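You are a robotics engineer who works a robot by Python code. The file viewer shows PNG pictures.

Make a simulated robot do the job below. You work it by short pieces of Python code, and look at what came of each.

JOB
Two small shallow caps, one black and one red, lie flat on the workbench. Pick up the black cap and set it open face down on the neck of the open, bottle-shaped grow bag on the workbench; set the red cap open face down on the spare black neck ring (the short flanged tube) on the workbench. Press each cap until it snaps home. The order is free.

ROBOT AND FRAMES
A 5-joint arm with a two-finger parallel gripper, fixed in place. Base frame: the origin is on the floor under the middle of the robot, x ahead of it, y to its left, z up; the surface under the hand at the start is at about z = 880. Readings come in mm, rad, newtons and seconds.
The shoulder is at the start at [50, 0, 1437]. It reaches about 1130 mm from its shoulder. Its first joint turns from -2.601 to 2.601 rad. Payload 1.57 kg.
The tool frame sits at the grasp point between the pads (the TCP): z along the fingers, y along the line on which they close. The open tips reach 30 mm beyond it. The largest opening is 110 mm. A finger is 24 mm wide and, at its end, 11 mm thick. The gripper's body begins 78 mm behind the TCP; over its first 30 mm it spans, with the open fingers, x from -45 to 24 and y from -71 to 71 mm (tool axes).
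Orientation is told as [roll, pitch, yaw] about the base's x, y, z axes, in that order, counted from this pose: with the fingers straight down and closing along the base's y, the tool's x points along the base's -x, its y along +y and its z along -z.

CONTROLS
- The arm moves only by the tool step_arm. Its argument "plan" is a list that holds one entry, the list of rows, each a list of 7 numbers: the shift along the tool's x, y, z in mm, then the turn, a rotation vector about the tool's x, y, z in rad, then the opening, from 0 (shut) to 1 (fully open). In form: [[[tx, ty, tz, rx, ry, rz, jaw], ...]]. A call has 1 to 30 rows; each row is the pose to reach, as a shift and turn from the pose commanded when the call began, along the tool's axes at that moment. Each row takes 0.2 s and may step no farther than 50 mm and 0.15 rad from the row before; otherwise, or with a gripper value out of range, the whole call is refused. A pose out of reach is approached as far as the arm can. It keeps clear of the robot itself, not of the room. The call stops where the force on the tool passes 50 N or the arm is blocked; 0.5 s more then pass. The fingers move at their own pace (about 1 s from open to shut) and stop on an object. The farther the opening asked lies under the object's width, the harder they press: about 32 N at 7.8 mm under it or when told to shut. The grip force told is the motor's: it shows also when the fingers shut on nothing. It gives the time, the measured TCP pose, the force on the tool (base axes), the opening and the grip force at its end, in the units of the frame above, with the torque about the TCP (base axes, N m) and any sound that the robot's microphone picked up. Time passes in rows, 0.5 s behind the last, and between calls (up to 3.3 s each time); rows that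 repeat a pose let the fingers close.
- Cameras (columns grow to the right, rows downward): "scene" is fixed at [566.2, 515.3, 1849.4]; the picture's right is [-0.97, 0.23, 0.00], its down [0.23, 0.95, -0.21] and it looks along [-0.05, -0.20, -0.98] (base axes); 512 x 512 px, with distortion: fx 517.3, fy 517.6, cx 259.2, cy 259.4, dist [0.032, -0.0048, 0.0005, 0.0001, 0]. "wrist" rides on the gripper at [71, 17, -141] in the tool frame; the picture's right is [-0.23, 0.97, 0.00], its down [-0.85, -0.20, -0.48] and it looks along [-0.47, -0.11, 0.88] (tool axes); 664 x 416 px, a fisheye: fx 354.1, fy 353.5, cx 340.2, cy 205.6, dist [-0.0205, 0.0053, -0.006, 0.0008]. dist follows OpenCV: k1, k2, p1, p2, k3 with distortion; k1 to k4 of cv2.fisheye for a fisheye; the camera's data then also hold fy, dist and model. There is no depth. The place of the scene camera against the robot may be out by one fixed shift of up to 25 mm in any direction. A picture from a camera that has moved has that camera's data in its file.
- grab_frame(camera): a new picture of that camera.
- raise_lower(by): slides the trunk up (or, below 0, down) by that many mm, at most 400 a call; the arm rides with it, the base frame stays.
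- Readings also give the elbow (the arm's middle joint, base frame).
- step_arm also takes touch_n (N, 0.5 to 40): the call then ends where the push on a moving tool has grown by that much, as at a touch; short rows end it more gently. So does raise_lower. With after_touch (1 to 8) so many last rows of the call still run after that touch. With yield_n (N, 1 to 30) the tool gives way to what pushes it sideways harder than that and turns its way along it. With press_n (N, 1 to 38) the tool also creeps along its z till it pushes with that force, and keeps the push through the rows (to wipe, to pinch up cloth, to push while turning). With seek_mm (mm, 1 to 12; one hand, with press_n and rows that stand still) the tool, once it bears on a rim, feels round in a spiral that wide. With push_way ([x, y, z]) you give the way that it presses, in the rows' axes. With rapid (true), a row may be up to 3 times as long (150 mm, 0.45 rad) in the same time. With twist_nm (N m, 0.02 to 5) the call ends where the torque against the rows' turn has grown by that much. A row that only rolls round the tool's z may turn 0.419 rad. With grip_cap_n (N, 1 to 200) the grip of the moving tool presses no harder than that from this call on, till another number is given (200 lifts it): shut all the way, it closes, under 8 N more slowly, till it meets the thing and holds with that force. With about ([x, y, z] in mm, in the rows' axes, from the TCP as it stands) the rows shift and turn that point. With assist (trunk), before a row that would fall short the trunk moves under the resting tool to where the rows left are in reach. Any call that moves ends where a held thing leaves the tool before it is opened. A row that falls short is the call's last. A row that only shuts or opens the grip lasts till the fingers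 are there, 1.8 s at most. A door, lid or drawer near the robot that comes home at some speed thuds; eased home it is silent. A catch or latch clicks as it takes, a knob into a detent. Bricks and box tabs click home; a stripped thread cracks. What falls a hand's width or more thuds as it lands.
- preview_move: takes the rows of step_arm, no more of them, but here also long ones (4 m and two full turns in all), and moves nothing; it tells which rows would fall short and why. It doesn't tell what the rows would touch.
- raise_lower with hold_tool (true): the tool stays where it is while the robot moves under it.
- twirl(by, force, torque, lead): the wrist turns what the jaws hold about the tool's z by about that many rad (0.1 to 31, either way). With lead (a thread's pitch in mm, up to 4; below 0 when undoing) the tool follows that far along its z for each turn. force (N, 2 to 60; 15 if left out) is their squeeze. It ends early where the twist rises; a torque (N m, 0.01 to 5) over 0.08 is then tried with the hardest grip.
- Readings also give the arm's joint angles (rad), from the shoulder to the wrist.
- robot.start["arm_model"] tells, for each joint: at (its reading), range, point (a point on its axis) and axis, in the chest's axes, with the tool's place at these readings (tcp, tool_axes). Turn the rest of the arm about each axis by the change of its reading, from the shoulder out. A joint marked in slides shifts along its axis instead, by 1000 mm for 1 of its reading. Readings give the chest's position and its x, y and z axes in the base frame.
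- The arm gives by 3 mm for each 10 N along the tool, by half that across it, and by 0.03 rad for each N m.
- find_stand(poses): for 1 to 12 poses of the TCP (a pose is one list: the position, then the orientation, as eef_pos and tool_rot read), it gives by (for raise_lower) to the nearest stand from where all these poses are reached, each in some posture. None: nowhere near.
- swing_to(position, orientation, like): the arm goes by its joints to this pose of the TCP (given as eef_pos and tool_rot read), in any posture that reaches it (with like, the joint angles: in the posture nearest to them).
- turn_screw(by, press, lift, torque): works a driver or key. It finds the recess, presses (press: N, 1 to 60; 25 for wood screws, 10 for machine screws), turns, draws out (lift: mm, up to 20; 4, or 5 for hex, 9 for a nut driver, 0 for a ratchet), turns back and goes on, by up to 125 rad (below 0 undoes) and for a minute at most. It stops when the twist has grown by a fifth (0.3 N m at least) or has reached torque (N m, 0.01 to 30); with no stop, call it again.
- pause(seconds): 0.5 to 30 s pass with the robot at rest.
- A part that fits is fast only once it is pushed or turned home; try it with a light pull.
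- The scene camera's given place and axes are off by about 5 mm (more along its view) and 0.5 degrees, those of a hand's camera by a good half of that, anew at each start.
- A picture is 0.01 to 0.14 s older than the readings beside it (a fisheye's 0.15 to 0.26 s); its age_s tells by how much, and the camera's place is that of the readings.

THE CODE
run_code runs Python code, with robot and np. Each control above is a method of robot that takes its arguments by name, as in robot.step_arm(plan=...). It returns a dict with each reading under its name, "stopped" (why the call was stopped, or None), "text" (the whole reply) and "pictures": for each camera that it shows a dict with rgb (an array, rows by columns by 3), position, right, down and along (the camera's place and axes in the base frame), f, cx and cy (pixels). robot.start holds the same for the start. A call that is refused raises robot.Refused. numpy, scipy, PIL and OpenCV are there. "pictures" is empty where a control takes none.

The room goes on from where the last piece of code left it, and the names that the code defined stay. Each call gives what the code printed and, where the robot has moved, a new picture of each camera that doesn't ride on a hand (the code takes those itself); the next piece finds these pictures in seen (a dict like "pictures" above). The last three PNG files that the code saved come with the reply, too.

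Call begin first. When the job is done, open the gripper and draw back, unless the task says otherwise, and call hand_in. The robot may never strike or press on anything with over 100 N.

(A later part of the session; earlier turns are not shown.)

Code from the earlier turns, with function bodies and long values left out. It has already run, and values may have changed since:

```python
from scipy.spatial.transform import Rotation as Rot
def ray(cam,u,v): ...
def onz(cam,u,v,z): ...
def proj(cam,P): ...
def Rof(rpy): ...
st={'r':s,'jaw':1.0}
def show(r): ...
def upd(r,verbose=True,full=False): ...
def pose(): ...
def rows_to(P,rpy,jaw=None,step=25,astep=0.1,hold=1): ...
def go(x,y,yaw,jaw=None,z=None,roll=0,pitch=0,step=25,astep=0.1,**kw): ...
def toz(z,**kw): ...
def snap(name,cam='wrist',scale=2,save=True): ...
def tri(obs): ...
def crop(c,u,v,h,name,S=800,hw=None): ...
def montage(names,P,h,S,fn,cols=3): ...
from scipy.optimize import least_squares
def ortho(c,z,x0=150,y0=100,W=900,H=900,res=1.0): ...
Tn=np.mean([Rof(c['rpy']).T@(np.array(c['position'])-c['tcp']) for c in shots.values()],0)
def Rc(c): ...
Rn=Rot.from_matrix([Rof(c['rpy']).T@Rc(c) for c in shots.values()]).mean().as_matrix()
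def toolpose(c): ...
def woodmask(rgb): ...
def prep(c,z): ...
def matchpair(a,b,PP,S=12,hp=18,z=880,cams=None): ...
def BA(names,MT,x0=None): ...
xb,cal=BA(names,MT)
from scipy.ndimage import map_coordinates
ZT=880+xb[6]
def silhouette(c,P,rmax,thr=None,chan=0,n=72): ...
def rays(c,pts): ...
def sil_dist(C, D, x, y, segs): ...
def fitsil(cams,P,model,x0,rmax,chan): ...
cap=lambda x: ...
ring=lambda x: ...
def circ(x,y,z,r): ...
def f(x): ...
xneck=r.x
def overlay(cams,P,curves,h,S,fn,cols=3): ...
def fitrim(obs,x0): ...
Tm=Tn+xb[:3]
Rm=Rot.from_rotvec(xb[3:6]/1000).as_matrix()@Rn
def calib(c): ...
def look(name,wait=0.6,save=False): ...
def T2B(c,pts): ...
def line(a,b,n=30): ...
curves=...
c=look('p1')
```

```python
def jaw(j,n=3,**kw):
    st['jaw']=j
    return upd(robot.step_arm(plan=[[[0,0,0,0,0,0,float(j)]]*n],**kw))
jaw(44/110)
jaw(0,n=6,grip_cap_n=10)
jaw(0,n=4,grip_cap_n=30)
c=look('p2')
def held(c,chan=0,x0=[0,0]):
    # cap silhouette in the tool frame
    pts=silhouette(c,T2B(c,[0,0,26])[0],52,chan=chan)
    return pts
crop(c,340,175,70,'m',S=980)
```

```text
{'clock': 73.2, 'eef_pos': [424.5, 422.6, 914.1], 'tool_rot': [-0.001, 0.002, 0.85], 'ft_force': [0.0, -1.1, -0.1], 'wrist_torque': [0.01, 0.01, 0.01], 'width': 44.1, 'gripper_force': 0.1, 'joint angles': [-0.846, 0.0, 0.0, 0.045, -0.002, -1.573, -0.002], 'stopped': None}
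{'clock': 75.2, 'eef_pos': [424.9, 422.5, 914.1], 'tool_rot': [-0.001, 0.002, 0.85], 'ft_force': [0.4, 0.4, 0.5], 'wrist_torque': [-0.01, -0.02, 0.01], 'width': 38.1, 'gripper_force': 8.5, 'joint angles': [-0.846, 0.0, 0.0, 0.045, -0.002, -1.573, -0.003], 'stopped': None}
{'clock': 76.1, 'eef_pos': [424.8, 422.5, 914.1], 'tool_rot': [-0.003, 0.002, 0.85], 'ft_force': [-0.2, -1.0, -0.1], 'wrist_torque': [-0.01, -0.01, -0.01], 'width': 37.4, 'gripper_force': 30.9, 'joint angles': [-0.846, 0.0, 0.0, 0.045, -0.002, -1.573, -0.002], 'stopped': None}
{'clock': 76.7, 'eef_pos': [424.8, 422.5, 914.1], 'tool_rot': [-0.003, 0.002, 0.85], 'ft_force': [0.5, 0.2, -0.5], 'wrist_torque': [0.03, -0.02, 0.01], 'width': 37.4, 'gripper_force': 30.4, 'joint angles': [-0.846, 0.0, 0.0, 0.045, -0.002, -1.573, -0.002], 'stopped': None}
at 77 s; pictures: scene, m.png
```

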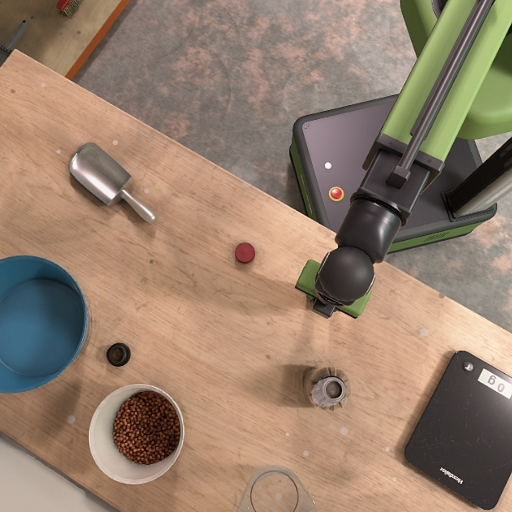

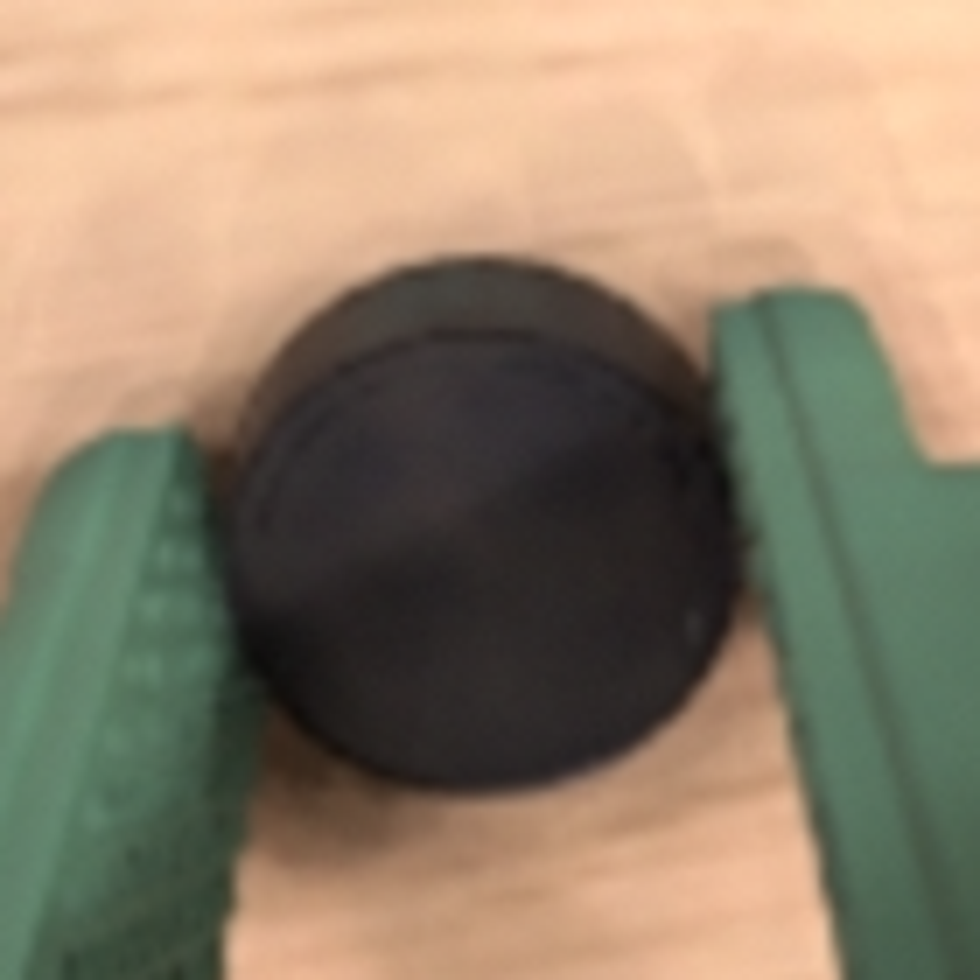

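```python
def heldfit(c,chan=0,zb=32.8):
    u,v=proj(c,T2B(c,[0,0,26]))[0]
    pts=silhouette(c,T2B(c,[0,0,26])[0],52,chan=chan)
    a=np.degrees(np.arctan2(pts[:,1]-v,pts[:,0]-u))
    k=((a>-155)&(a<-55))|((a>35)&(a<115))
    D=rays(c,pts[k])@c['tR'];C=c['tR'].T@(c['position']-c['tp'])
    r=least_squares(lambda x:sil_dist(C,D,x[0],x[1],[(zb-13,zb,x[2])]),[0,0,19],loss='soft_l1',f_scale=0.3)
    print('cap in tool',r.x.round(2),np.median(np.abs(r.fun)).round(2));return r.x
heldfit(cal['p2'])
toz(940)
toz(1075)
c=look('p3');heldfit(c)
go(463.6,575.2,0.95)
c=look('p4',save=True)
overlay([c],T2B(c,[0,0,35])[0],[(circ(*xneck),'lime'),(circ(xneck[0],xneck[1],xneck[2]-24,21),'cyan')],80,960,'m.png')
```

```text
cap in tool [-0.61 -0.19 19.05] 0.08
{'clock': 77.6, 'eef_pos': [425.0, 422.8, 938.9], 'tool_rot': [-0.003, 0.002, 0.85], 'ft_force': [0.9, -0.9, -1.3], 'wrist_torque': [-0.02, 0.0, -0.03], 'width': 37.4, 'gripper_force': 29.9, 'joint angles': [-0.846, 0.0, 0.0, 0.045, -0.002, -1.573, -0.002], 'stopped': None}
{'clock': 79.6, 'eef_pos': [424.8, 424.7, 1075.4], 'tool_rot': [-0.001, 0.002, 0.85], 'ft_force': [-1.6, 0.1, -0.5], 'wrist_torque': [-0.02, -0.02, 0.0], 'width': 37.4, 'gripper_force': 30.1, 'joint angles': [-0.846, 0.0, 0.0, 0.045, -0.002, -1.573, -0.002], 'stopped': None}
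{'clock': 80.2, 'eef_pos': [424.9, 424.7, 1075.2], 'tool_rot': [-0.001, 0.002, 0.85], 'ft_force': [0.2, 0.3, -1.0], 'wrist_torque': [0.0, 0.04, -0.01], 'width': 37.4, 'gripper_force': 30.3, 'joint angles': [-0.848, 0.0, 0.0, 0.045, -0.002, -1.573, -0.002], 'stopped': None}
cap in tool [-0.55 -0.03 18.92] 0.05
{'clock': 82.3, 'eef_pos': [464.9, 573.5, 1074.7], 'tool_rot': [0.0, -0.004, 0.947], 'ft_force': [0.4, -0.5, -0.6], 'wrist_torque': [-0.03, 0.0, 0.02], 'width': 37.4, 'gripper_force': 30.2, 'joint angles': [-0.944, 0.0, 0.0, 0.187, 0.0, -1.567, -0.002], 'stopped': None}
{'clock': 82.9, 'eef_pos': [465.0, 573.4, 1074.7], 'tool_rot': [0.0, -0.004, 0.947], 'ft_force': [-0.8, 0.6, 0.0], 'wrist_torque': [0.0, 0.02, 0.03], 'width': 37.4, 'gripper_force': 30.5, 'joint angles': [-0.944, 0.0, 0.0, 0.187, 0.0, -1.567, -0.002], 'stopped': None}
at 83 s; pictures: scene, p4.png, m.png
```

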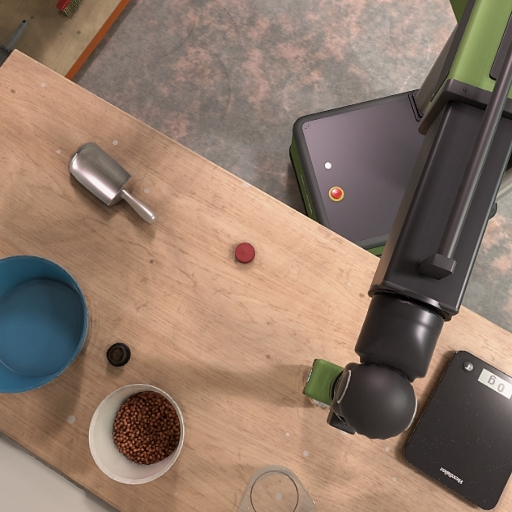

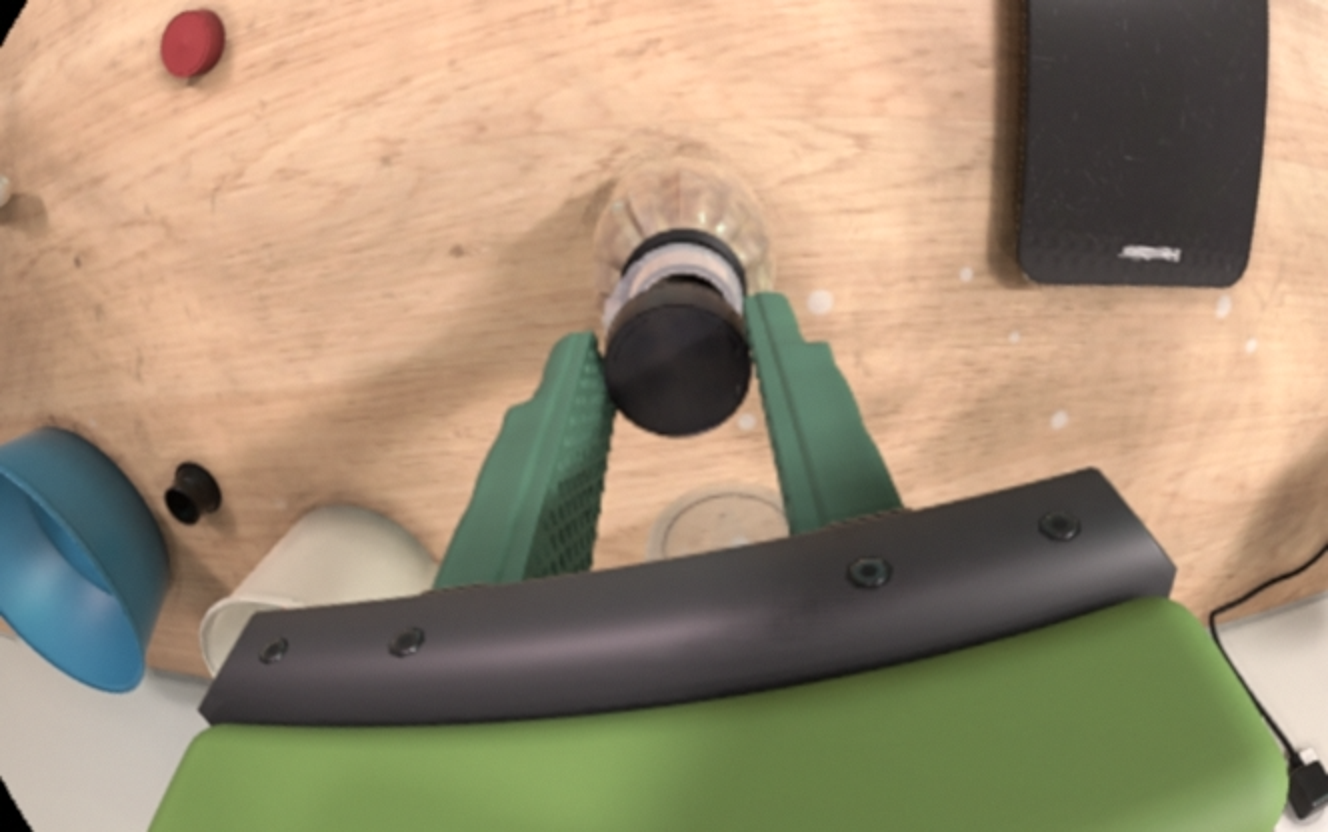

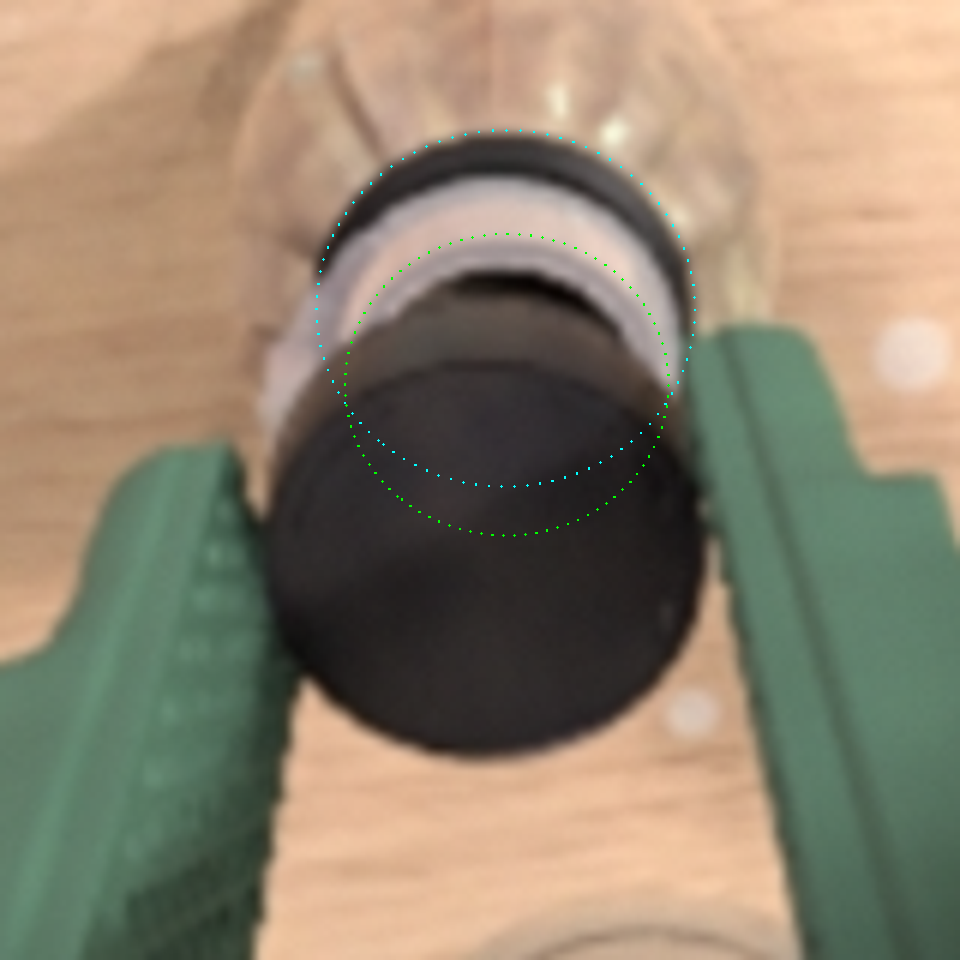

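```python
def edge_on_circle(c,x,y,z,r,a0,a1,chan=0,n=40,w=3.0):
    # dark inside -> bright outside edge, near a circle; angles relative to the direction to the camera
    base=np.arctan2(c['position'][1]-y,c['position'][0]-x)
    g=c['rgb'][...,chan].astype(float);pts=[]
    for a in base+np.radians(np.linspace(a0,a1,n)):
        rr=np.arange(r-w,r+w,0.05)
        uv=proj(c,np.stack([x+rr*np.cos(a),y+rr*np.sin(a),np.full(len(rr),z)],1))
        val=map_coordinates(g,[uv[:,1],uv[:,0]],order=1)
        d=val[16:]-val[:-16];k=d.argmax()+8
        lo=val[max(k-24,0)];hi=val[min(k+24,len(val)-1)]
        if hi-lo<45 or lo>110: continue
        s0=max(k-16,0);j=s0+np.argmax(val[s0:]>(lo+hi)/2)
        pts.append(uv[j])
    return np.array(pts)
data=[]
for n,a0,a1 in [('n0',-50,70),('n3',-50,70),('n4',-70,40),('v2',-50,70),('v3',-50,70),('v1',-50,50),('p4',-50,50)]:
    c=cal[n];pts=edge_on_circle(c,xneck[0],xneck[1],xneck[2]-24,21,a0,a1);print(n,len(pts))
    data.append((c['position'],rays(c,pts)))
r=least_squares(lambda x:np.concatenate([sil_dist(C,D,xneck[0],xneck[1],[(x[0],x[0]+0.01,x[1])]) for C,D in data]),[990,21],loss='soft_l1',f_scale=0.3)
print(r.x,np.median(np.abs(r.fun)));zf,rf=r.x
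def flangefit(c,x,y,zf,rf,a0=-55,a1=55):
    pts=edge_on_circle(c,x,y,zf,rf,a0,a1);D=rays(c,pts)
    r=least_squares(lambda q:sil_dist(c['position'],D,q[0],q[1],[(zf,zf+.01,rf)]),[x,y],loss='soft_l1',f_scale=0.3)
    print('flange',r.x.round(2),len(pts),np.median(np.abs(r.fun)).round(2));return r.x
for n in ['n0','n3','v2','v3','p4']: flangefit(cal[n],xneck[0],xneck[1],zf,rf)
toz(1054)
c=look('p5')
q=flangefit(c,xneck[0],xneck[1],zf,rf,-45,45)
capB=T2B(c,[-0.55,0,32.8])[0];print('cap',capB,'need',q-capB[:2],xneck[:2]-capB[:2])
overlay([c],T2B(c,[0,0,35])[0],[(circ(*xneck),'lime'),(circ(xneck[0],xneck[1],zf,rf),'cyan')],80,960,'m.png')
```

```text
n0 37
n3 40
n4 34
v2 35
v3 40
v1 32
p4 40
[990.27107316  21.07226726] 0.17588686856091762
flange [463.38 575.22] 38 0.07
flange [463.39 575.39] 40 0.07
flange [463.6  575.41] 33 0.1
flange [463.44 575.37] 40 0.1
flange [464.18 575.19] 40 0.03
{'clock': 83.7, 'eef_pos': [465.0, 573.4, 1054.8], 'tool_rot': [0.0, -0.004, 0.947], 'ft_force': [-0.1, -0.6, 0.1], 'wrist_torque': [-0.07, 0.02, -0.01], 'width': 37.4, 'gripper_force': 30.1, 'joint angles': [-0.944, 0.0, 0.0, 0.187, 0.0, -1.567, -0.002], 'stopped': None}
{'clock': 84.3, 'eef_pos': [465.0, 573.4, 1055.0], 'tool_rot': [0.0, -0.004, 0.947], 'ft_force': [0.4, -0.1, 0.2], 'wrist_torque': [0.0, -0.01, 0.02], 'width': 37.4, 'gripper_force': 30.4, 'joint angles': [-0.944, 0.0, 0.0, 0.187, 0.0, -1.567, -0.002], 'stopped': None}
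flange [464.04 575.28] 40 0.07
cap [ 464.98751664  573.67459972 1021.73047722] need [-0.94590034  1.60794338] [-1.36674428  1.53270702]
at 84 s; pictures: scene, m.png
```

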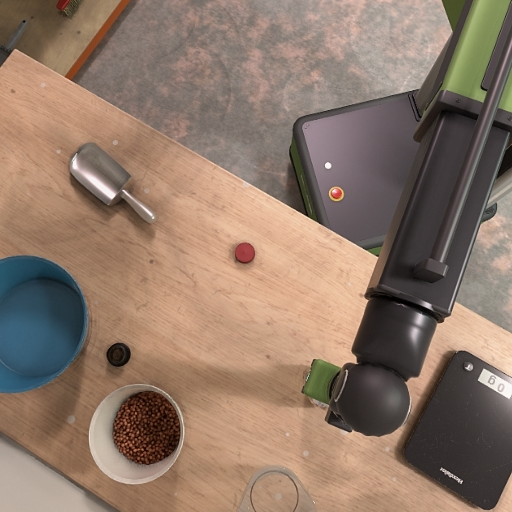

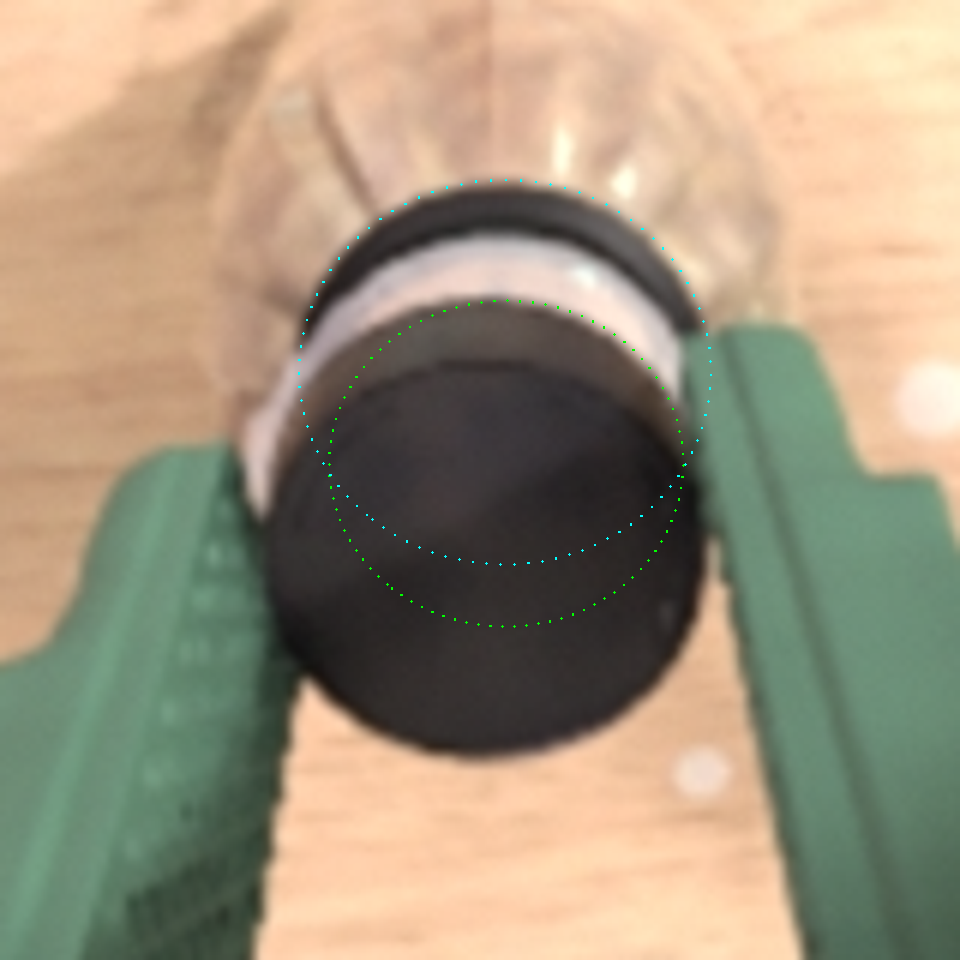

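```python
def nudge(dx,dy,drx=0,dry=0,**kw):
    p,R=pose();t=R.T@np.array([dx,dy,0]);rv=R.T@np.array([drx,dry,0])
    row=[float(a) for a in (*t,*rv,st['jaw'])]
    return upd(robot.step_arm(plan=[[row]*3],**kw),verbose=False)
need=q-capB[:2]
for i in range(4):
    nudge(*need)
    c=look('p6')
    q=flangefit(c,xneck[0],xneck[1],zf,rf,-45,45)
    capB=T2B(c,[-0.55,0,32.8])[0];need=q-capB[:2];print('cap',capB,'need',need)
    if np.linalg.norm(need)<0.5:break
overlay([c],T2B(c,[0,0,35])[0],[(circ(*xneck),'lime'),(circ(xneck[0],xneck[1],zf,rf),'cyan')],80,960,'m.png')
```

```text
{'clock': 85.6, 'eef_pos': [463.7, 574.7, 1054.3], 'tool_rot': [0.0, -0.004, 0.947], 'ft_force': [0.4, 0.6, 0.2], 'wrist_torque': [0.03, -0.01, 0.0], 'width': 37.4, 'gripper_force': 30.4, 'joint angles': [-0.948, 0.0, 0.0, 0.187, 0.0, -1.567, 0.0], 'stopped': None}
flange [463.88 575.61] 40 0.06
cap [ 463.94690578  575.2749003  1021.71521119] need [-0.06929406  0.33770974]
at 86 s; pictures: scene, m.png
```

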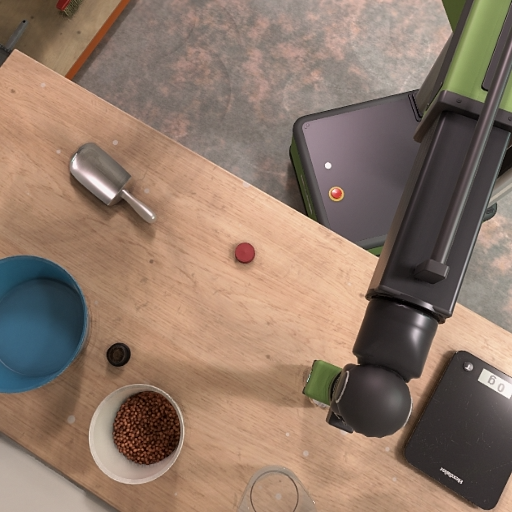

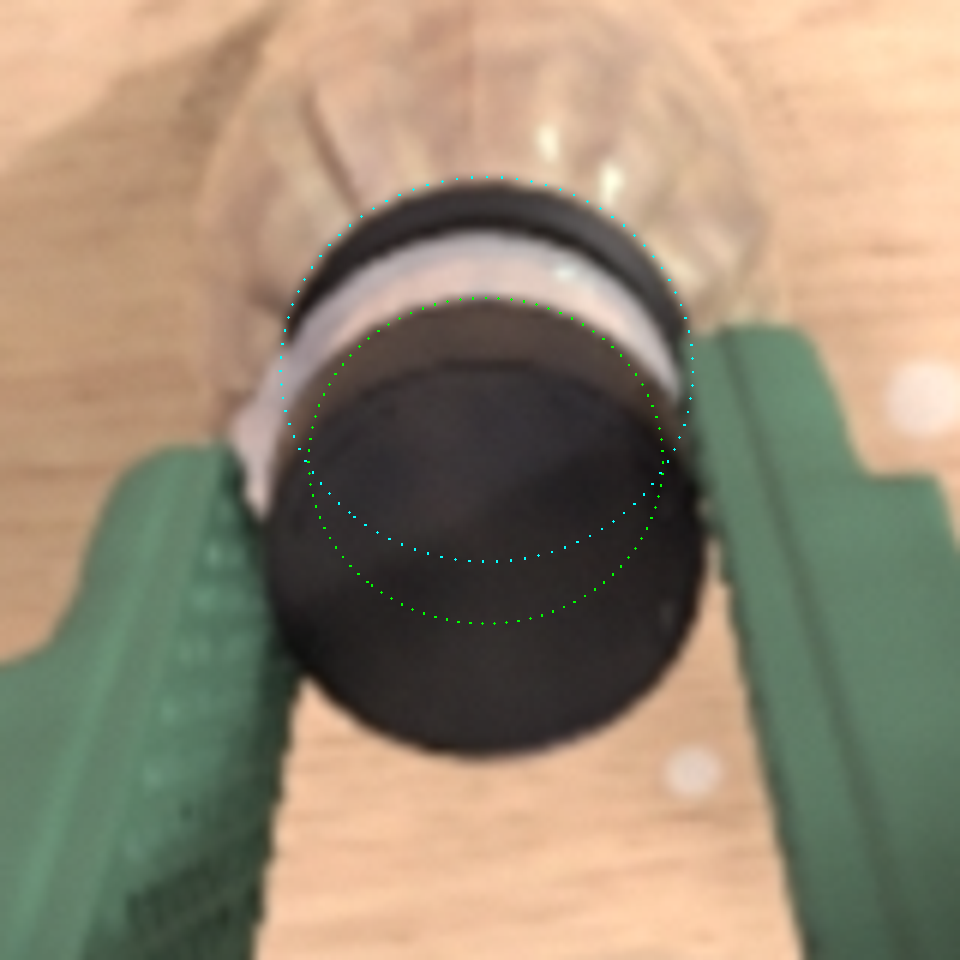

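```python
KNOWN={'clock','eef_pos','tool_rot','ft_force','wrist_torque','width','gripper_force','joint angles','elbow','trunk travel left (down, up)','chest position','chest axes'}
def extra(r): return [l for l in r['text'].split('\n') if l.split(':')[0] not in KNOWN]
def down(by,n,fmax,flat=4,zmin=0):
    for i in range(n):
        r=upd(robot.raise_lower(by=-by),verbose=False);e=extra(r)
        r2=upd(robot.pause(seconds=0.5),verbose=False);e+=extra(r2)
        print(r2['eef_pos'],'chest',r2['chest position'][2],'F',r['ft_force'],r2['ft_force'],'T',r2['wrist_torque'],'w',r2['width'],e)
        F=r2['ft_force']
        if F[2]>fmax or np.hypot(F[0],F[1])>flat or r2['eef_pos'][2]<zmin or any('sound' in x or 'click' in x or 'heard' in x for x in e): break
upd(robot.raise_lower(by=-4))
down(1.5,12,4,zmin=1035)
c=look('p7')
q=flangefit(c,xneck[0],xneck[1],zf,rf,-45,45)
overlay([c],T2B(c,[0,0,35])[0],[(circ(xneck[0],xneck[1],zf,rf),'cyan')],80,960,'m.png')
```

```text
{'clock': 86.3, 'eef_pos': [463.1, 573.9, 1050.9], 'tool_rot': [0.0, -0.004, 0.947], 'ft_force': [-0.1, -1.0, 0.5], 'wrist_torque': [-0.01, -0.01, -0.02], 'width': 37.4, 'gripper_force': 30.4, 'joint angles': [-0.948, 0.0, 0.0, 0.187, 0.0, -1.567, 0.0], 'stopped': None}
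[463.0, 573.9, 1049.9] chest 1288.0 F [0.1, 0.0, -0.5] [-1.3, 0.6, 0.6] T [-0.05, 0.01, 0.04] w 37.4 ['mean force: [-0.03, 0.17, -0.12]']
[463.3, 575.2, 1046.8] chest 1284.2 F [0.4, -0.7, -0.2] [0.0, 0.9, -0.2] T [-0.04, 0.01, 0.0] w 37.4 ['mean force: [0.03, -0.19, -0.17]']
[463.6, 574.8, 1045.6] chest 1283.2 F [0.9, 0.4, 3.8] [0.0, -0.7, 7.5] T [0.08, -0.1, 0.0] w 37.4 ['mean force: [0.74, 0.32, 7.35]']
{'clock': 90.3, 'eef_pos': [463.5, 574.8, 1045.6], 'tool_rot': [-0.001, -0.009, 0.947], 'ft_force': [-0.1, -0.9, 8.6], 'wrist_torque': [0.06, -0.1, -0.02], 'width': 37.4, 'gripper_force': 30.3, 'joint angles': [-0.948, 0.0, 0.0, 0.187, -0.002, -1.564, 0.002], 'stopped': None}
flange [463.33 575.52] 40 0.05
at 90 s; pictures: scene, m.png
```

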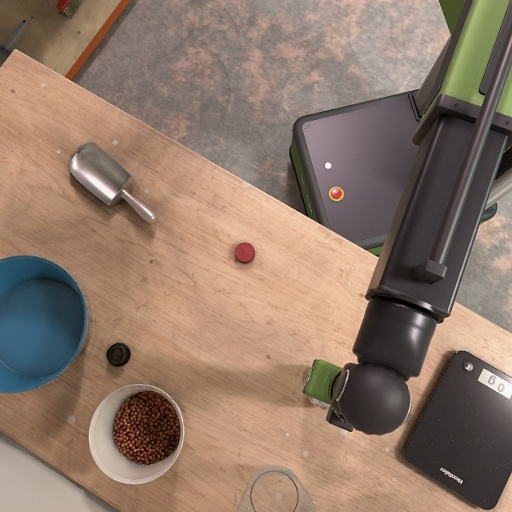

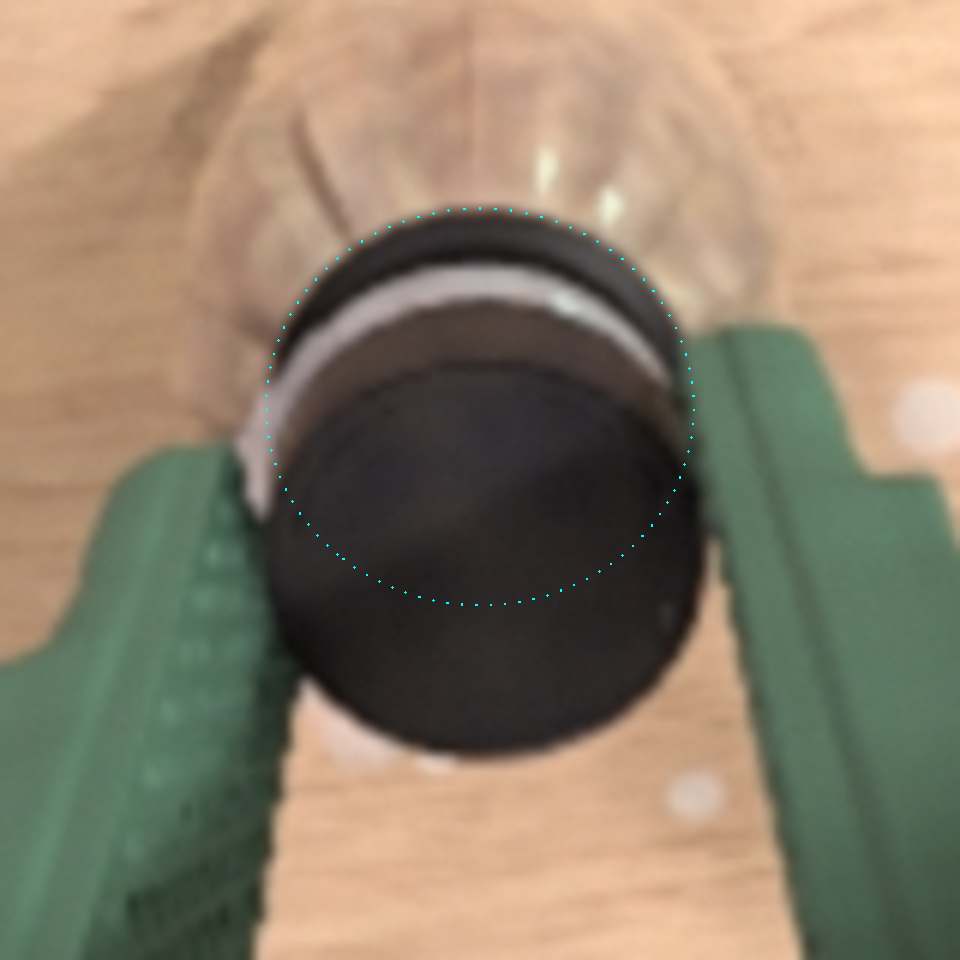

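```python
def ft(n=8):
    F=[];T=[]
    for i in range(n):
        r=upd(robot.pause(seconds=0.5),verbose=False);F.append(r['mean force']);T.append(r['wrist_torque'])
    F=np.mean(F,0);T=np.mean(T,0);print('pos',r['eef_pos'],r['tool_rot'],'F',F.round(2),'T',T.round(3));return F,T
F1,T1=ft(10)
upd(robot.raise_lower(by=4))
F0,T0=ft(10)
def cop(F,T,rz=-0.033):
    return np.array([(rz*F[0]-T[1])/F[2],(T[0]+rz*F[1])/F[2]])*1000
print(cop(F1-F0,T1-T0))
c=look('p8')
q=flangefit(c,xneck[0],xneck[1],zf,rf,-45,45)
capB=T2B(c,[-0.55,0,32.8])[0];need=q-capB[:2];print('cap',capB,'need',need)
```

```text
pos [463.4, 574.7, 1045.6] [-0.001, -0.009, 0.947] F [-0.11 -0.06  8.25] T [ 0.048 -0.102  0.003]
{'clock': 96.4, 'eef_pos': [462.6, 574.3, 1050.7], 'tool_rot': [-0.001, -0.003, 0.947], 'ft_force': [0.7, -0.8, -0.6], 'wrist_torque': [0.0, 0.01, 0.01], 'width': 37.4, 'gripper_force': 30.6, 'joint angles': [-0.948, 0.0, 0.0, 0.187, 0.0, -1.567, 0.0], 'stopped': None}
pos [462.6, 574.3, 1050.7] [-0.001, -0.003, 0.947] F [ 0.06  0.05 -0.14] T [ 0.004  0.002 -0.003]
[13.07230494  5.67361525]
{'clock': 102.1, 'eef_pos': [462.6, 574.3, 1050.7], 'tool_rot': [-0.001, -0.003, 0.947], 'ft_force': [-0.9, 0.3, 0.0], 'wrist_torque': [0.01, 0.03, -0.02], 'width': 37.4, 'gripper_force': 30.7, 'joint angles': [-0.948, 0.0, 0.0, 0.187, 0.0, -1.567, 0.0], 'stopped': None}
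flange [463.13 575.23] 40 0.06
cap [ 463.11214509  574.80267717 1017.45695131] need [0.0144037  0.42700385]
at 102 s; pictures: scene
```

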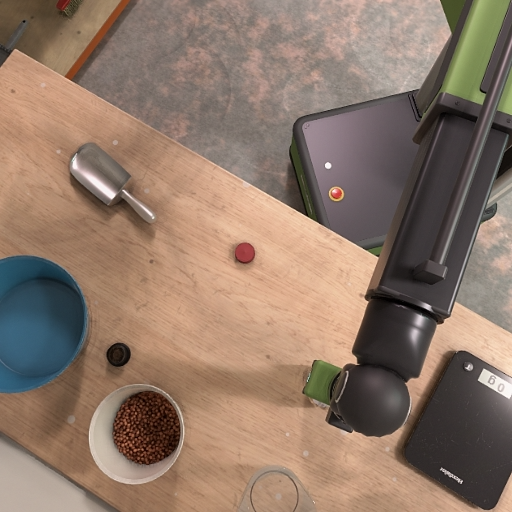

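```python
nudge(0.9,0.7)
c=look('p9')
q=flangefit(c,xneck[0],xneck[1],zf,rf,-45,45)
capB=T2B(c,[-0.55,0,32.8])[0];need=q-capB[:2];print('cap',capB,'need',need)
down(1.5,10,4,zmin=1035)
F1,T1=ft(8);print(cop(F1,T1))
```

```text
{'clock': 103.4, 'eef_pos': [464.0, 575.0, 1050.6], 'tool_rot': [-0.001, -0.003, 0.947], 'ft_force': [-0.3, 0.2, 0.0], 'wrist_torque': [-0.01, -0.04, 0.0], 'width': 37.4, 'gripper_force': 30.2, 'joint angles': [-0.946, 0.0, 0.0, 0.188, 0.0, -1.567, 0.0], 'stopped': None}
flange [463.52 575.61] 40 0.07
cap [ 464.52201249  576.0035777  1017.37217741] need [-1.00421908 -0.39542918]
[465.0, 573.5, 1047.8] chest 1286.0 F [-0.9, 0.4, -0.4] [-0.1, 0.7, -0.4] T [0.02, 0.01, 0.0] w 37.4 ['mean force: [-0.09, -0.16, -0.31]']
[464.9, 574.8, 1047.3] chest 1283.8 F [-0.4, 0.2, 0.2] [-0.1, -0.1, 0.8] T [0.02, 0.03, -0.02] w 37.4 ['mean force: [-0.32, -0.08, 0.15]']
[463.3, 576.6, 1045.8] chest 1283.7 F [-0.9, 0.1, -0.7] [0.6, -0.5, 0.1] T [0.0, -0.01, -0.01] w 37.4 ['mean force: [0.2, 0.37, -0.27]']
[462.8, 575.2, 1042.1] chest 1281.8 F [0.5, -0.5, 0.7] [-0.4, -0.3, 0.6] T [-0.01, 0.01, 0.0] w 37.4 ['mean force: [0.26, -0.28, 0.07]']
[464.3, 573.9, 1041.9] chest 1280.2 F [-0.1, 0.3, 0.4] [-0.6, 0.4, 0.7] T [0.0, 0.01, 0.02] w 37.4 ['mean force: [-0.27, 0.07, 0.44]']
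[464.0, 574.1, 1041.6] chest 1278.6 F [-0.3, 0.0, 0.3] [-0.8, -0.4, 0.1] T [0.02, 0.01, 0.02] w 37.4 ['mean force: [-0.18, 0.13, -0.23]']
[464.4, 574.7, 1038.6] chest 1276.3 F [-0.1, 0.1, -0.1] [0.6, -0.4, 0.8] T [0.0, -0.02, -0.01] w 37.4 ['mean force: [-0.1, 0.24, -0.27]']
[463.6, 576.4, 1038.7] chest 1275.1 F [0.2, 0.4, 0.1] [0.9, 0.4, -0.3] T [-0.02, 0.01, -0.02] w 37.4 ['mean force: [0.01, -0.2, 0.17]']
[462.9, 576.4, 1036.3] chest 1274.0 F [0.4, 0.7, 0.1] [-0.3, -0.1, -0.6] T [0.01, 0.02, 0.01] w 37.4 ['mean force: [-0.22, 0.35, 0.43]']
[463.2, 574.5, 1035.4] chest 1272.4 F [0.4, -0.2, 0.5] [-0.5, 0.0, 1.9] T [0.01, -0.04, 0.01] w 37.4 ['mean force: [0.54, -0.04, 1.1]']
pos [463.2, 574.5, 1035.4] [-0.001, -0.003, 0.947] F [0.05 0.02 1.25] T [-0.016 -0.005 -0.001]
[  2.64964965 -13.60760761]
at 119 s; pictures: scene
```

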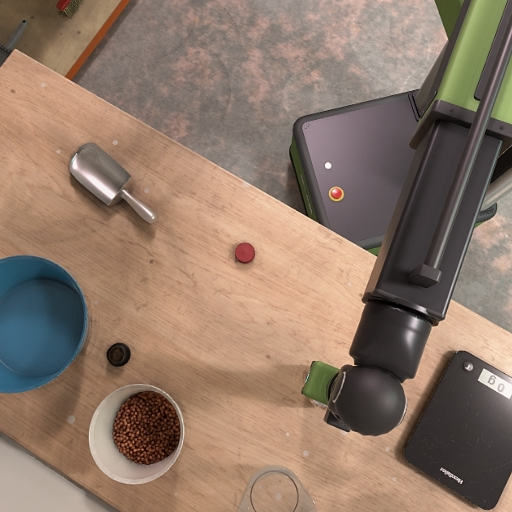

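```python
down(1.2,10,28,flat=5,zmin=1028)
c=look('p10')
heldfit(c)
overlay([c],T2B(c,[0,0,35])[0],[(circ(xneck[0],xneck[1],zf,rf),'cyan')],80,960,'m.png')
```

```text
[462.9, 574.4, 1035.3] chest 1270.9 F [2.3, 2.3, 14.7] [2.5, 1.5, 19.6] T [-0.07, -0.04, -0.01] w 37.4 ['heard: snap', 'mean force: [1.8, 1.87, 18.17]']
{'clock': 120.6, 'eef_pos': [462.9, 574.4, 1035.3], 'tool_rot': [-0.002, -0.005, 0.947], 'ft_force': [1.7, 3.6, 21.9], 'wrist_torque': [-0.02, -0.02, 0.01], 'width': 37.4, 'gripper_force': 30.3, 'joint angles': [-0.948, 0.0, 0.0, 0.188, -0.002, -1.567, 0.0], 'stopped': None}
cap in tool [ 2.42  0.88 21.74] 0.25
at 121 s; pictures: scene, m.png
```

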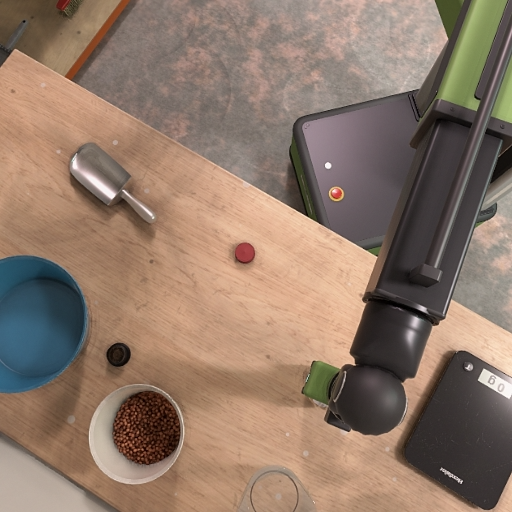

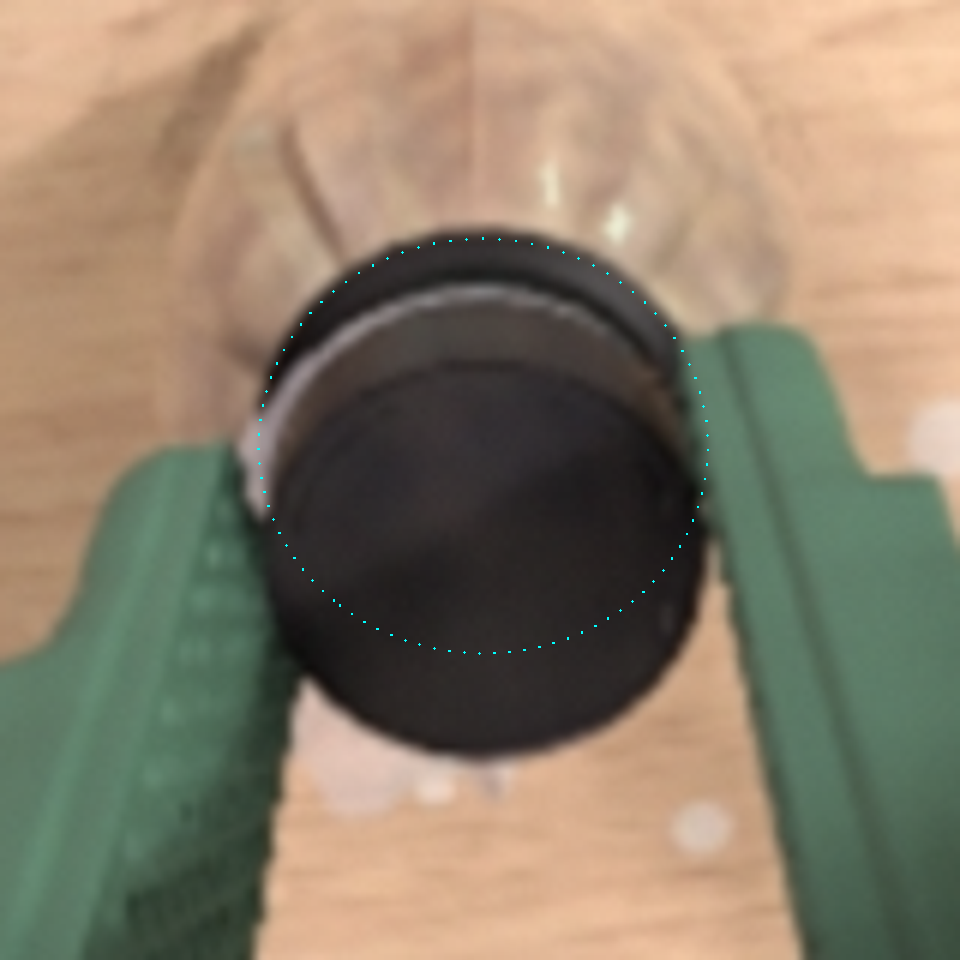

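```python
for i in range(3):
    r=upd(robot.raise_lower(by=1.4),verbose=False);print(extra(r))
    F,T=ft(3)
    if F[2]<-0.7: break
c=look('p11')
overlay([cal['p10'],c],T2B(c,[0,0,35])[0],[],80,700,'m.png')
```

```text
[]
pos [463.2, 574.3, 1035.5] [-0.001, -0.001, 0.947] F [-0.53  1.28  7.75] T [-0.047  0.02   0.01 ]
[]
pos [463.4, 575.8, 1036.8] [-0.001, -0.003, 0.947] F [-0.16 -0.24 -2.41] T [ 0.    0.01 -0.02]
{'clock': 125.2, 'eef_pos': [463.4, 575.7, 1036.8], 'tool_rot': [-0.001, -0.003, 0.947], 'ft_force': [-0.1, 0.5, -1.9], 'wrist_torque': [-0.01, -0.02, 0.02], 'width': 37.4, 'gripper_force': 30.4, 'joint angles': [-0.948, 0.0, 0.0, 0.188, 0.0, -1.567, 0.0], 'stopped': None}
at 125 s; pictures: scene, m.png
```

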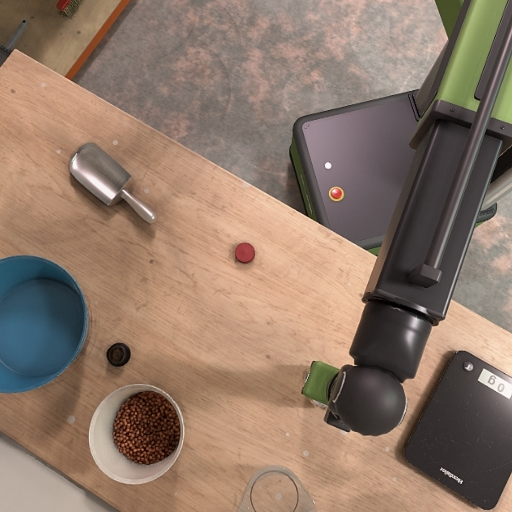

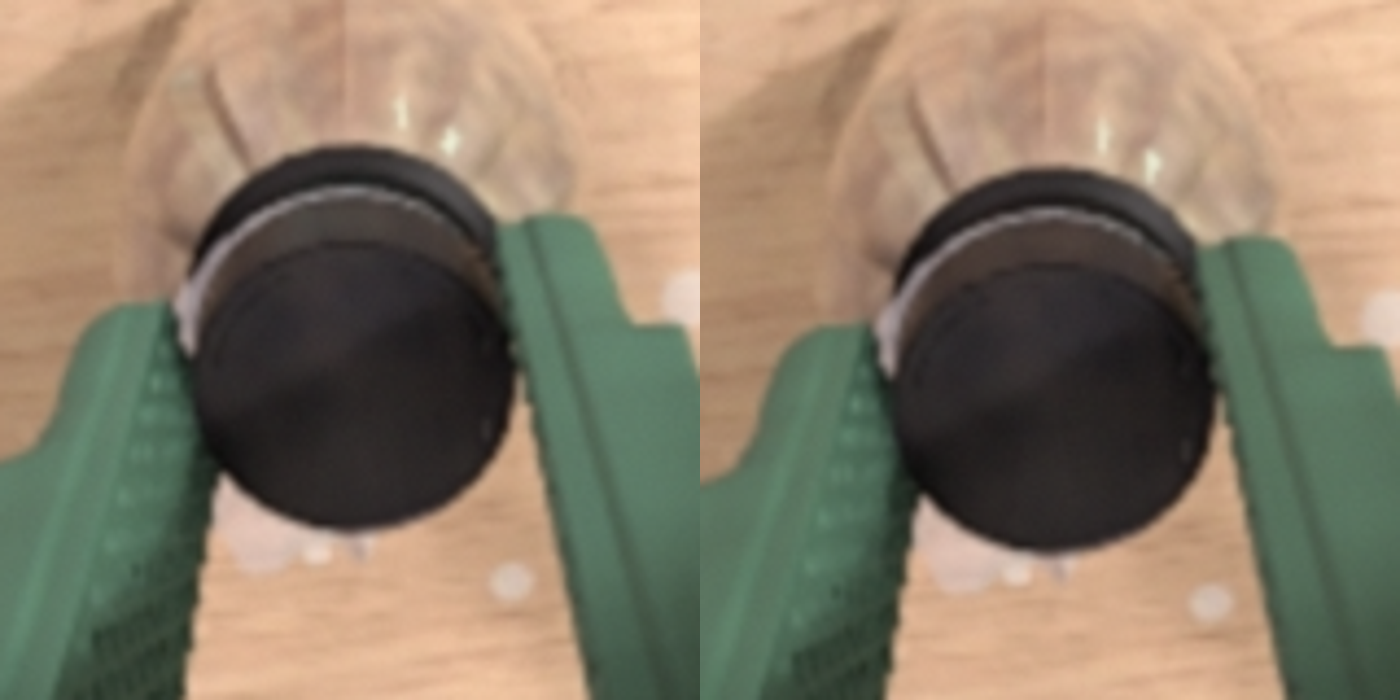

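```python
down(0.8,5,-0.3)
jaw(48/110,n=4)
jaw(60/110,n=3)
toz(1090)
c=look('p12')
print(fitsil([c],[463.6,575.2,1010],lambda x:[(1003,1016,19),(zf,zf+3,21)],[463.6,575.2],[40],0))
overlay([c],[463.6,575.2,1000],[(circ(xneck[0],xneck[1],1016,19),'lime')],70,900,'m.png')
```

```text
[463.4, 575.8, 1036.8] chest 1272.6 F [0.6, -0.5, -4.0] [0.5, -0.1, -2.2] T [-0.02, 0.02, -0.02] w 37.4 ['mean force: [0.18, -0.28, -2.7]']
[463.2, 575.9, 1036.5] chest 1272.7 F [2.1, 2.2, 9.8] [2.5, 1.6, 15.0] T [0.01, -0.01, 0.02] w 37.4 ['mean force: [1.46, 2.49, 14.16]']
{'clock': 128.8, 'eef_pos': [463.5, 576.1, 1034.2], 'tool_rot': [-0.002, -0.005, 0.947], 'ft_force': [-0.2, 0.4, 0.5], 'wrist_torque': [0.02, -0.01, 0.04], 'width': 48.2, 'gripper_force': 0.1, 'joint angles': [-0.948, 0.0, 0.0, 0.188, -0.002, -1.566, 0.0], 'stopped': None}
{'clock': 129.8, 'eef_pos': [463.3, 576.1, 1034.3], 'tool_rot': [-0.002, -0.005, 0.947], 'ft_force': [-0.3, -0.3, 0.6], 'wrist_torque': [0.02, 0.01, -0.04], 'width': 60.3, 'gripper_force': 0.1, 'joint angles': [-0.948, 0.0, 0.0, 0.188, -0.002, -1.566, 0.0], 'stopped': None}
{'clock': 131.0, 'eef_pos': [462.1, 576.9, 1090.8], 'tool_rot': [-0.002, -0.005, 0.947], 'ft_force': [0.4, 0.4, -0.4], 'wrist_torque': [-0.01, -0.02, 0.02], 'width': 60.3, 'gripper_force': 0.1, 'joint angles': [-0.948, 0.0, 0.0, 0.188, -0.002, -1.566, 0.002], 'stopped': None}
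{'clock': 131.6, 'eef_pos': [462.1, 576.9, 1090.6], 'tool_rot': [-0.002, -0.005, 0.947], 'ft_force': [0.3, -0.5, 0.1], 'wrist_torque': [-0.03, -0.01, 0.01], 'width': 60.3, 'gripper_force': 0.1, 'joint angles': [-0.948, 0.0, 0.0, 0.188, -0.002, -1.566, 0.002], 'stopped': None}
[462.38 576.31] med 0.13
[462.37950414 576.31468292]
at 132 s; pictures: scene, m.png
```

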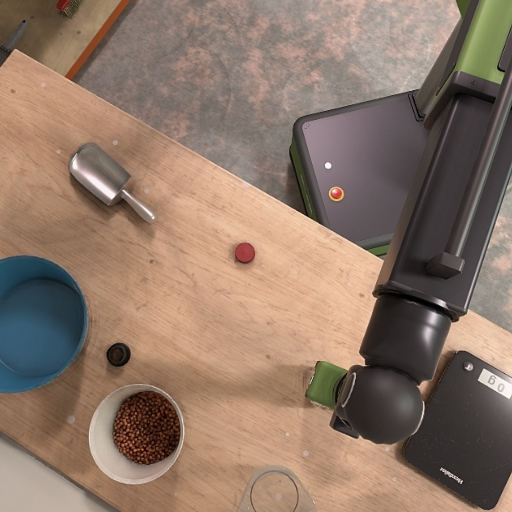

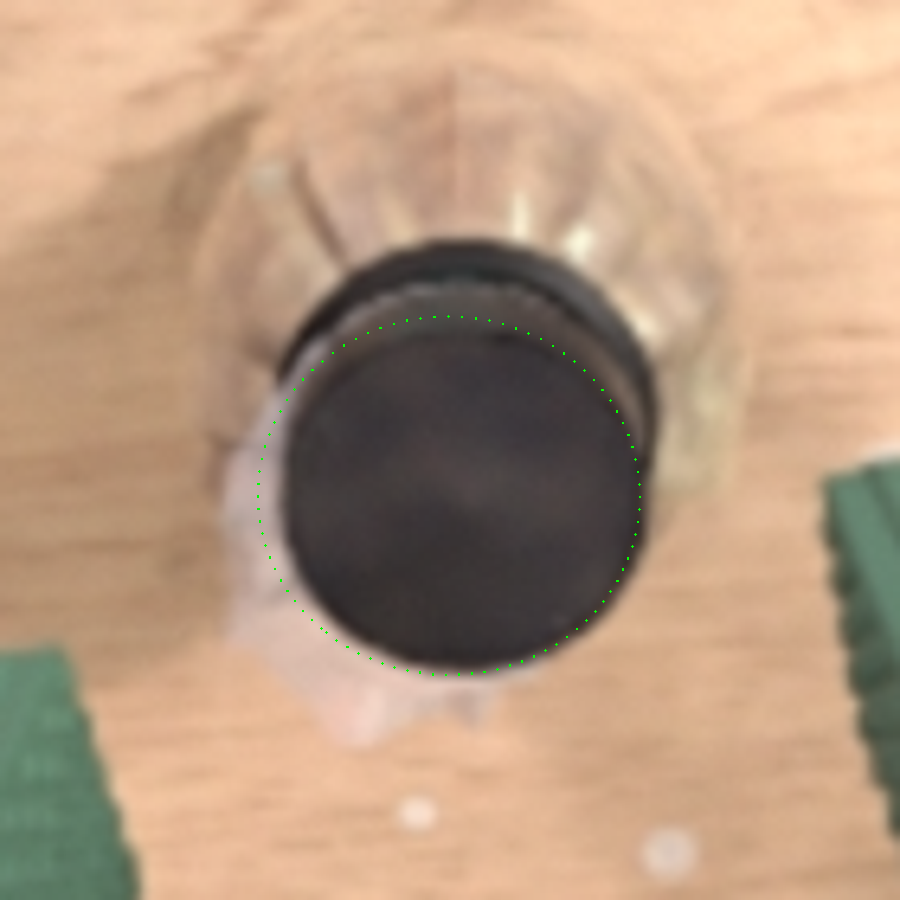

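```python
go(545,303.8,-0.95,astep=0.14)
toz(945)
c=look('q0')
x=fitsil([c],[545,303.8,890],lambda x:[(ZT,ZT+13,x[2])],[545,303.8,18.8],[46],1)
need=x[:2]-c['tp'][:2];print(need)
nudge(*need)
toz(920)
c=look('q1',save=True)
x=fitsil([c],[545,303.8,890],lambda x:[(ZT,ZT+13,x[2])],[545,303.8,18.8],[50],1)
need=x[:2]-c['tp'][:2];print(need)
```

```text
{'clock': 135.1, 'eef_pos': [546.8, 304.4, 1090.2], 'tool_rot': [0.0, 0.007, -0.948], 'ft_force': [-0.9, 0.7, 0.1], 'wrist_torque': [0.0, 0.04, -0.01], 'width': 60.3, 'gripper_force': 0.0, 'joint angles': [-0.545, 0.0, 0.0, 0.063, 0.007, -1.573, 1.492], 'stopped': None}
{'clock': 137.2, 'eef_pos': [547.1, 303.3, 944.2], 'tool_rot': [-0.001, 0.005, -0.945], 'ft_force': [-0.1, 0.5, -0.2], 'wrist_torque': [-0.03, 0.0, 0.0], 'width': 60.3, 'gripper_force': 0.0, 'joint angles': [-0.546, 0.0, 0.0, 0.063, 0.005, -1.573, 1.492], 'stopped': None}
{'clock': 137.8, 'eef_pos': [547.2, 303.3, 944.3], 'tool_rot': [-0.001, 0.005, -0.945], 'ft_force': [0.8, 0.3, 0.7], 'wrist_torque': [0.06, -0.01, 0.01], 'width': 60.3, 'gripper_force': 0.0, 'joint angles': [-0.546, 0.0, 0.0, 0.063, 0.005, -1.573, 1.492], 'stopped': None}
[544.1  304.53  18.92] med 0.16
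[-2.31976954  0.70140603]
{'clock': 139.3, 'eef_pos': [544.4, 303.8, 919.2], 'tool_rot': [-0.001, 0.005, -0.945], 'ft_force': [-0.4, -0.4, -0.9], 'wrist_torque': [-0.01, 0.01, 0.01], 'width': 60.3, 'gripper_force': 0.0, 'joint angles': [-0.548, 0.0, 0.0, 0.061, 0.005, -1.573, 1.496], 'stopped': None}
{'clock': 139.9, 'eef_pos': [544.5, 303.8, 919.4], 'tool_rot': [-0.001, 0.005, -0.945], 'ft_force': [0.1, 0.7, 0.2], 'wrist_torque': [0.01, 0.05, -0.01], 'width': 60.3, 'gripper_force': 0.0, 'joint angles': [-0.548, 0.0, 0.0, 0.061, 0.005, -1.573, 1.496], 'stopped': None}
[544.61 303.56  18.95] med 0.13
[-0.03522061  0.06264352]
at 140 s; pictures: scene, q1.png
```

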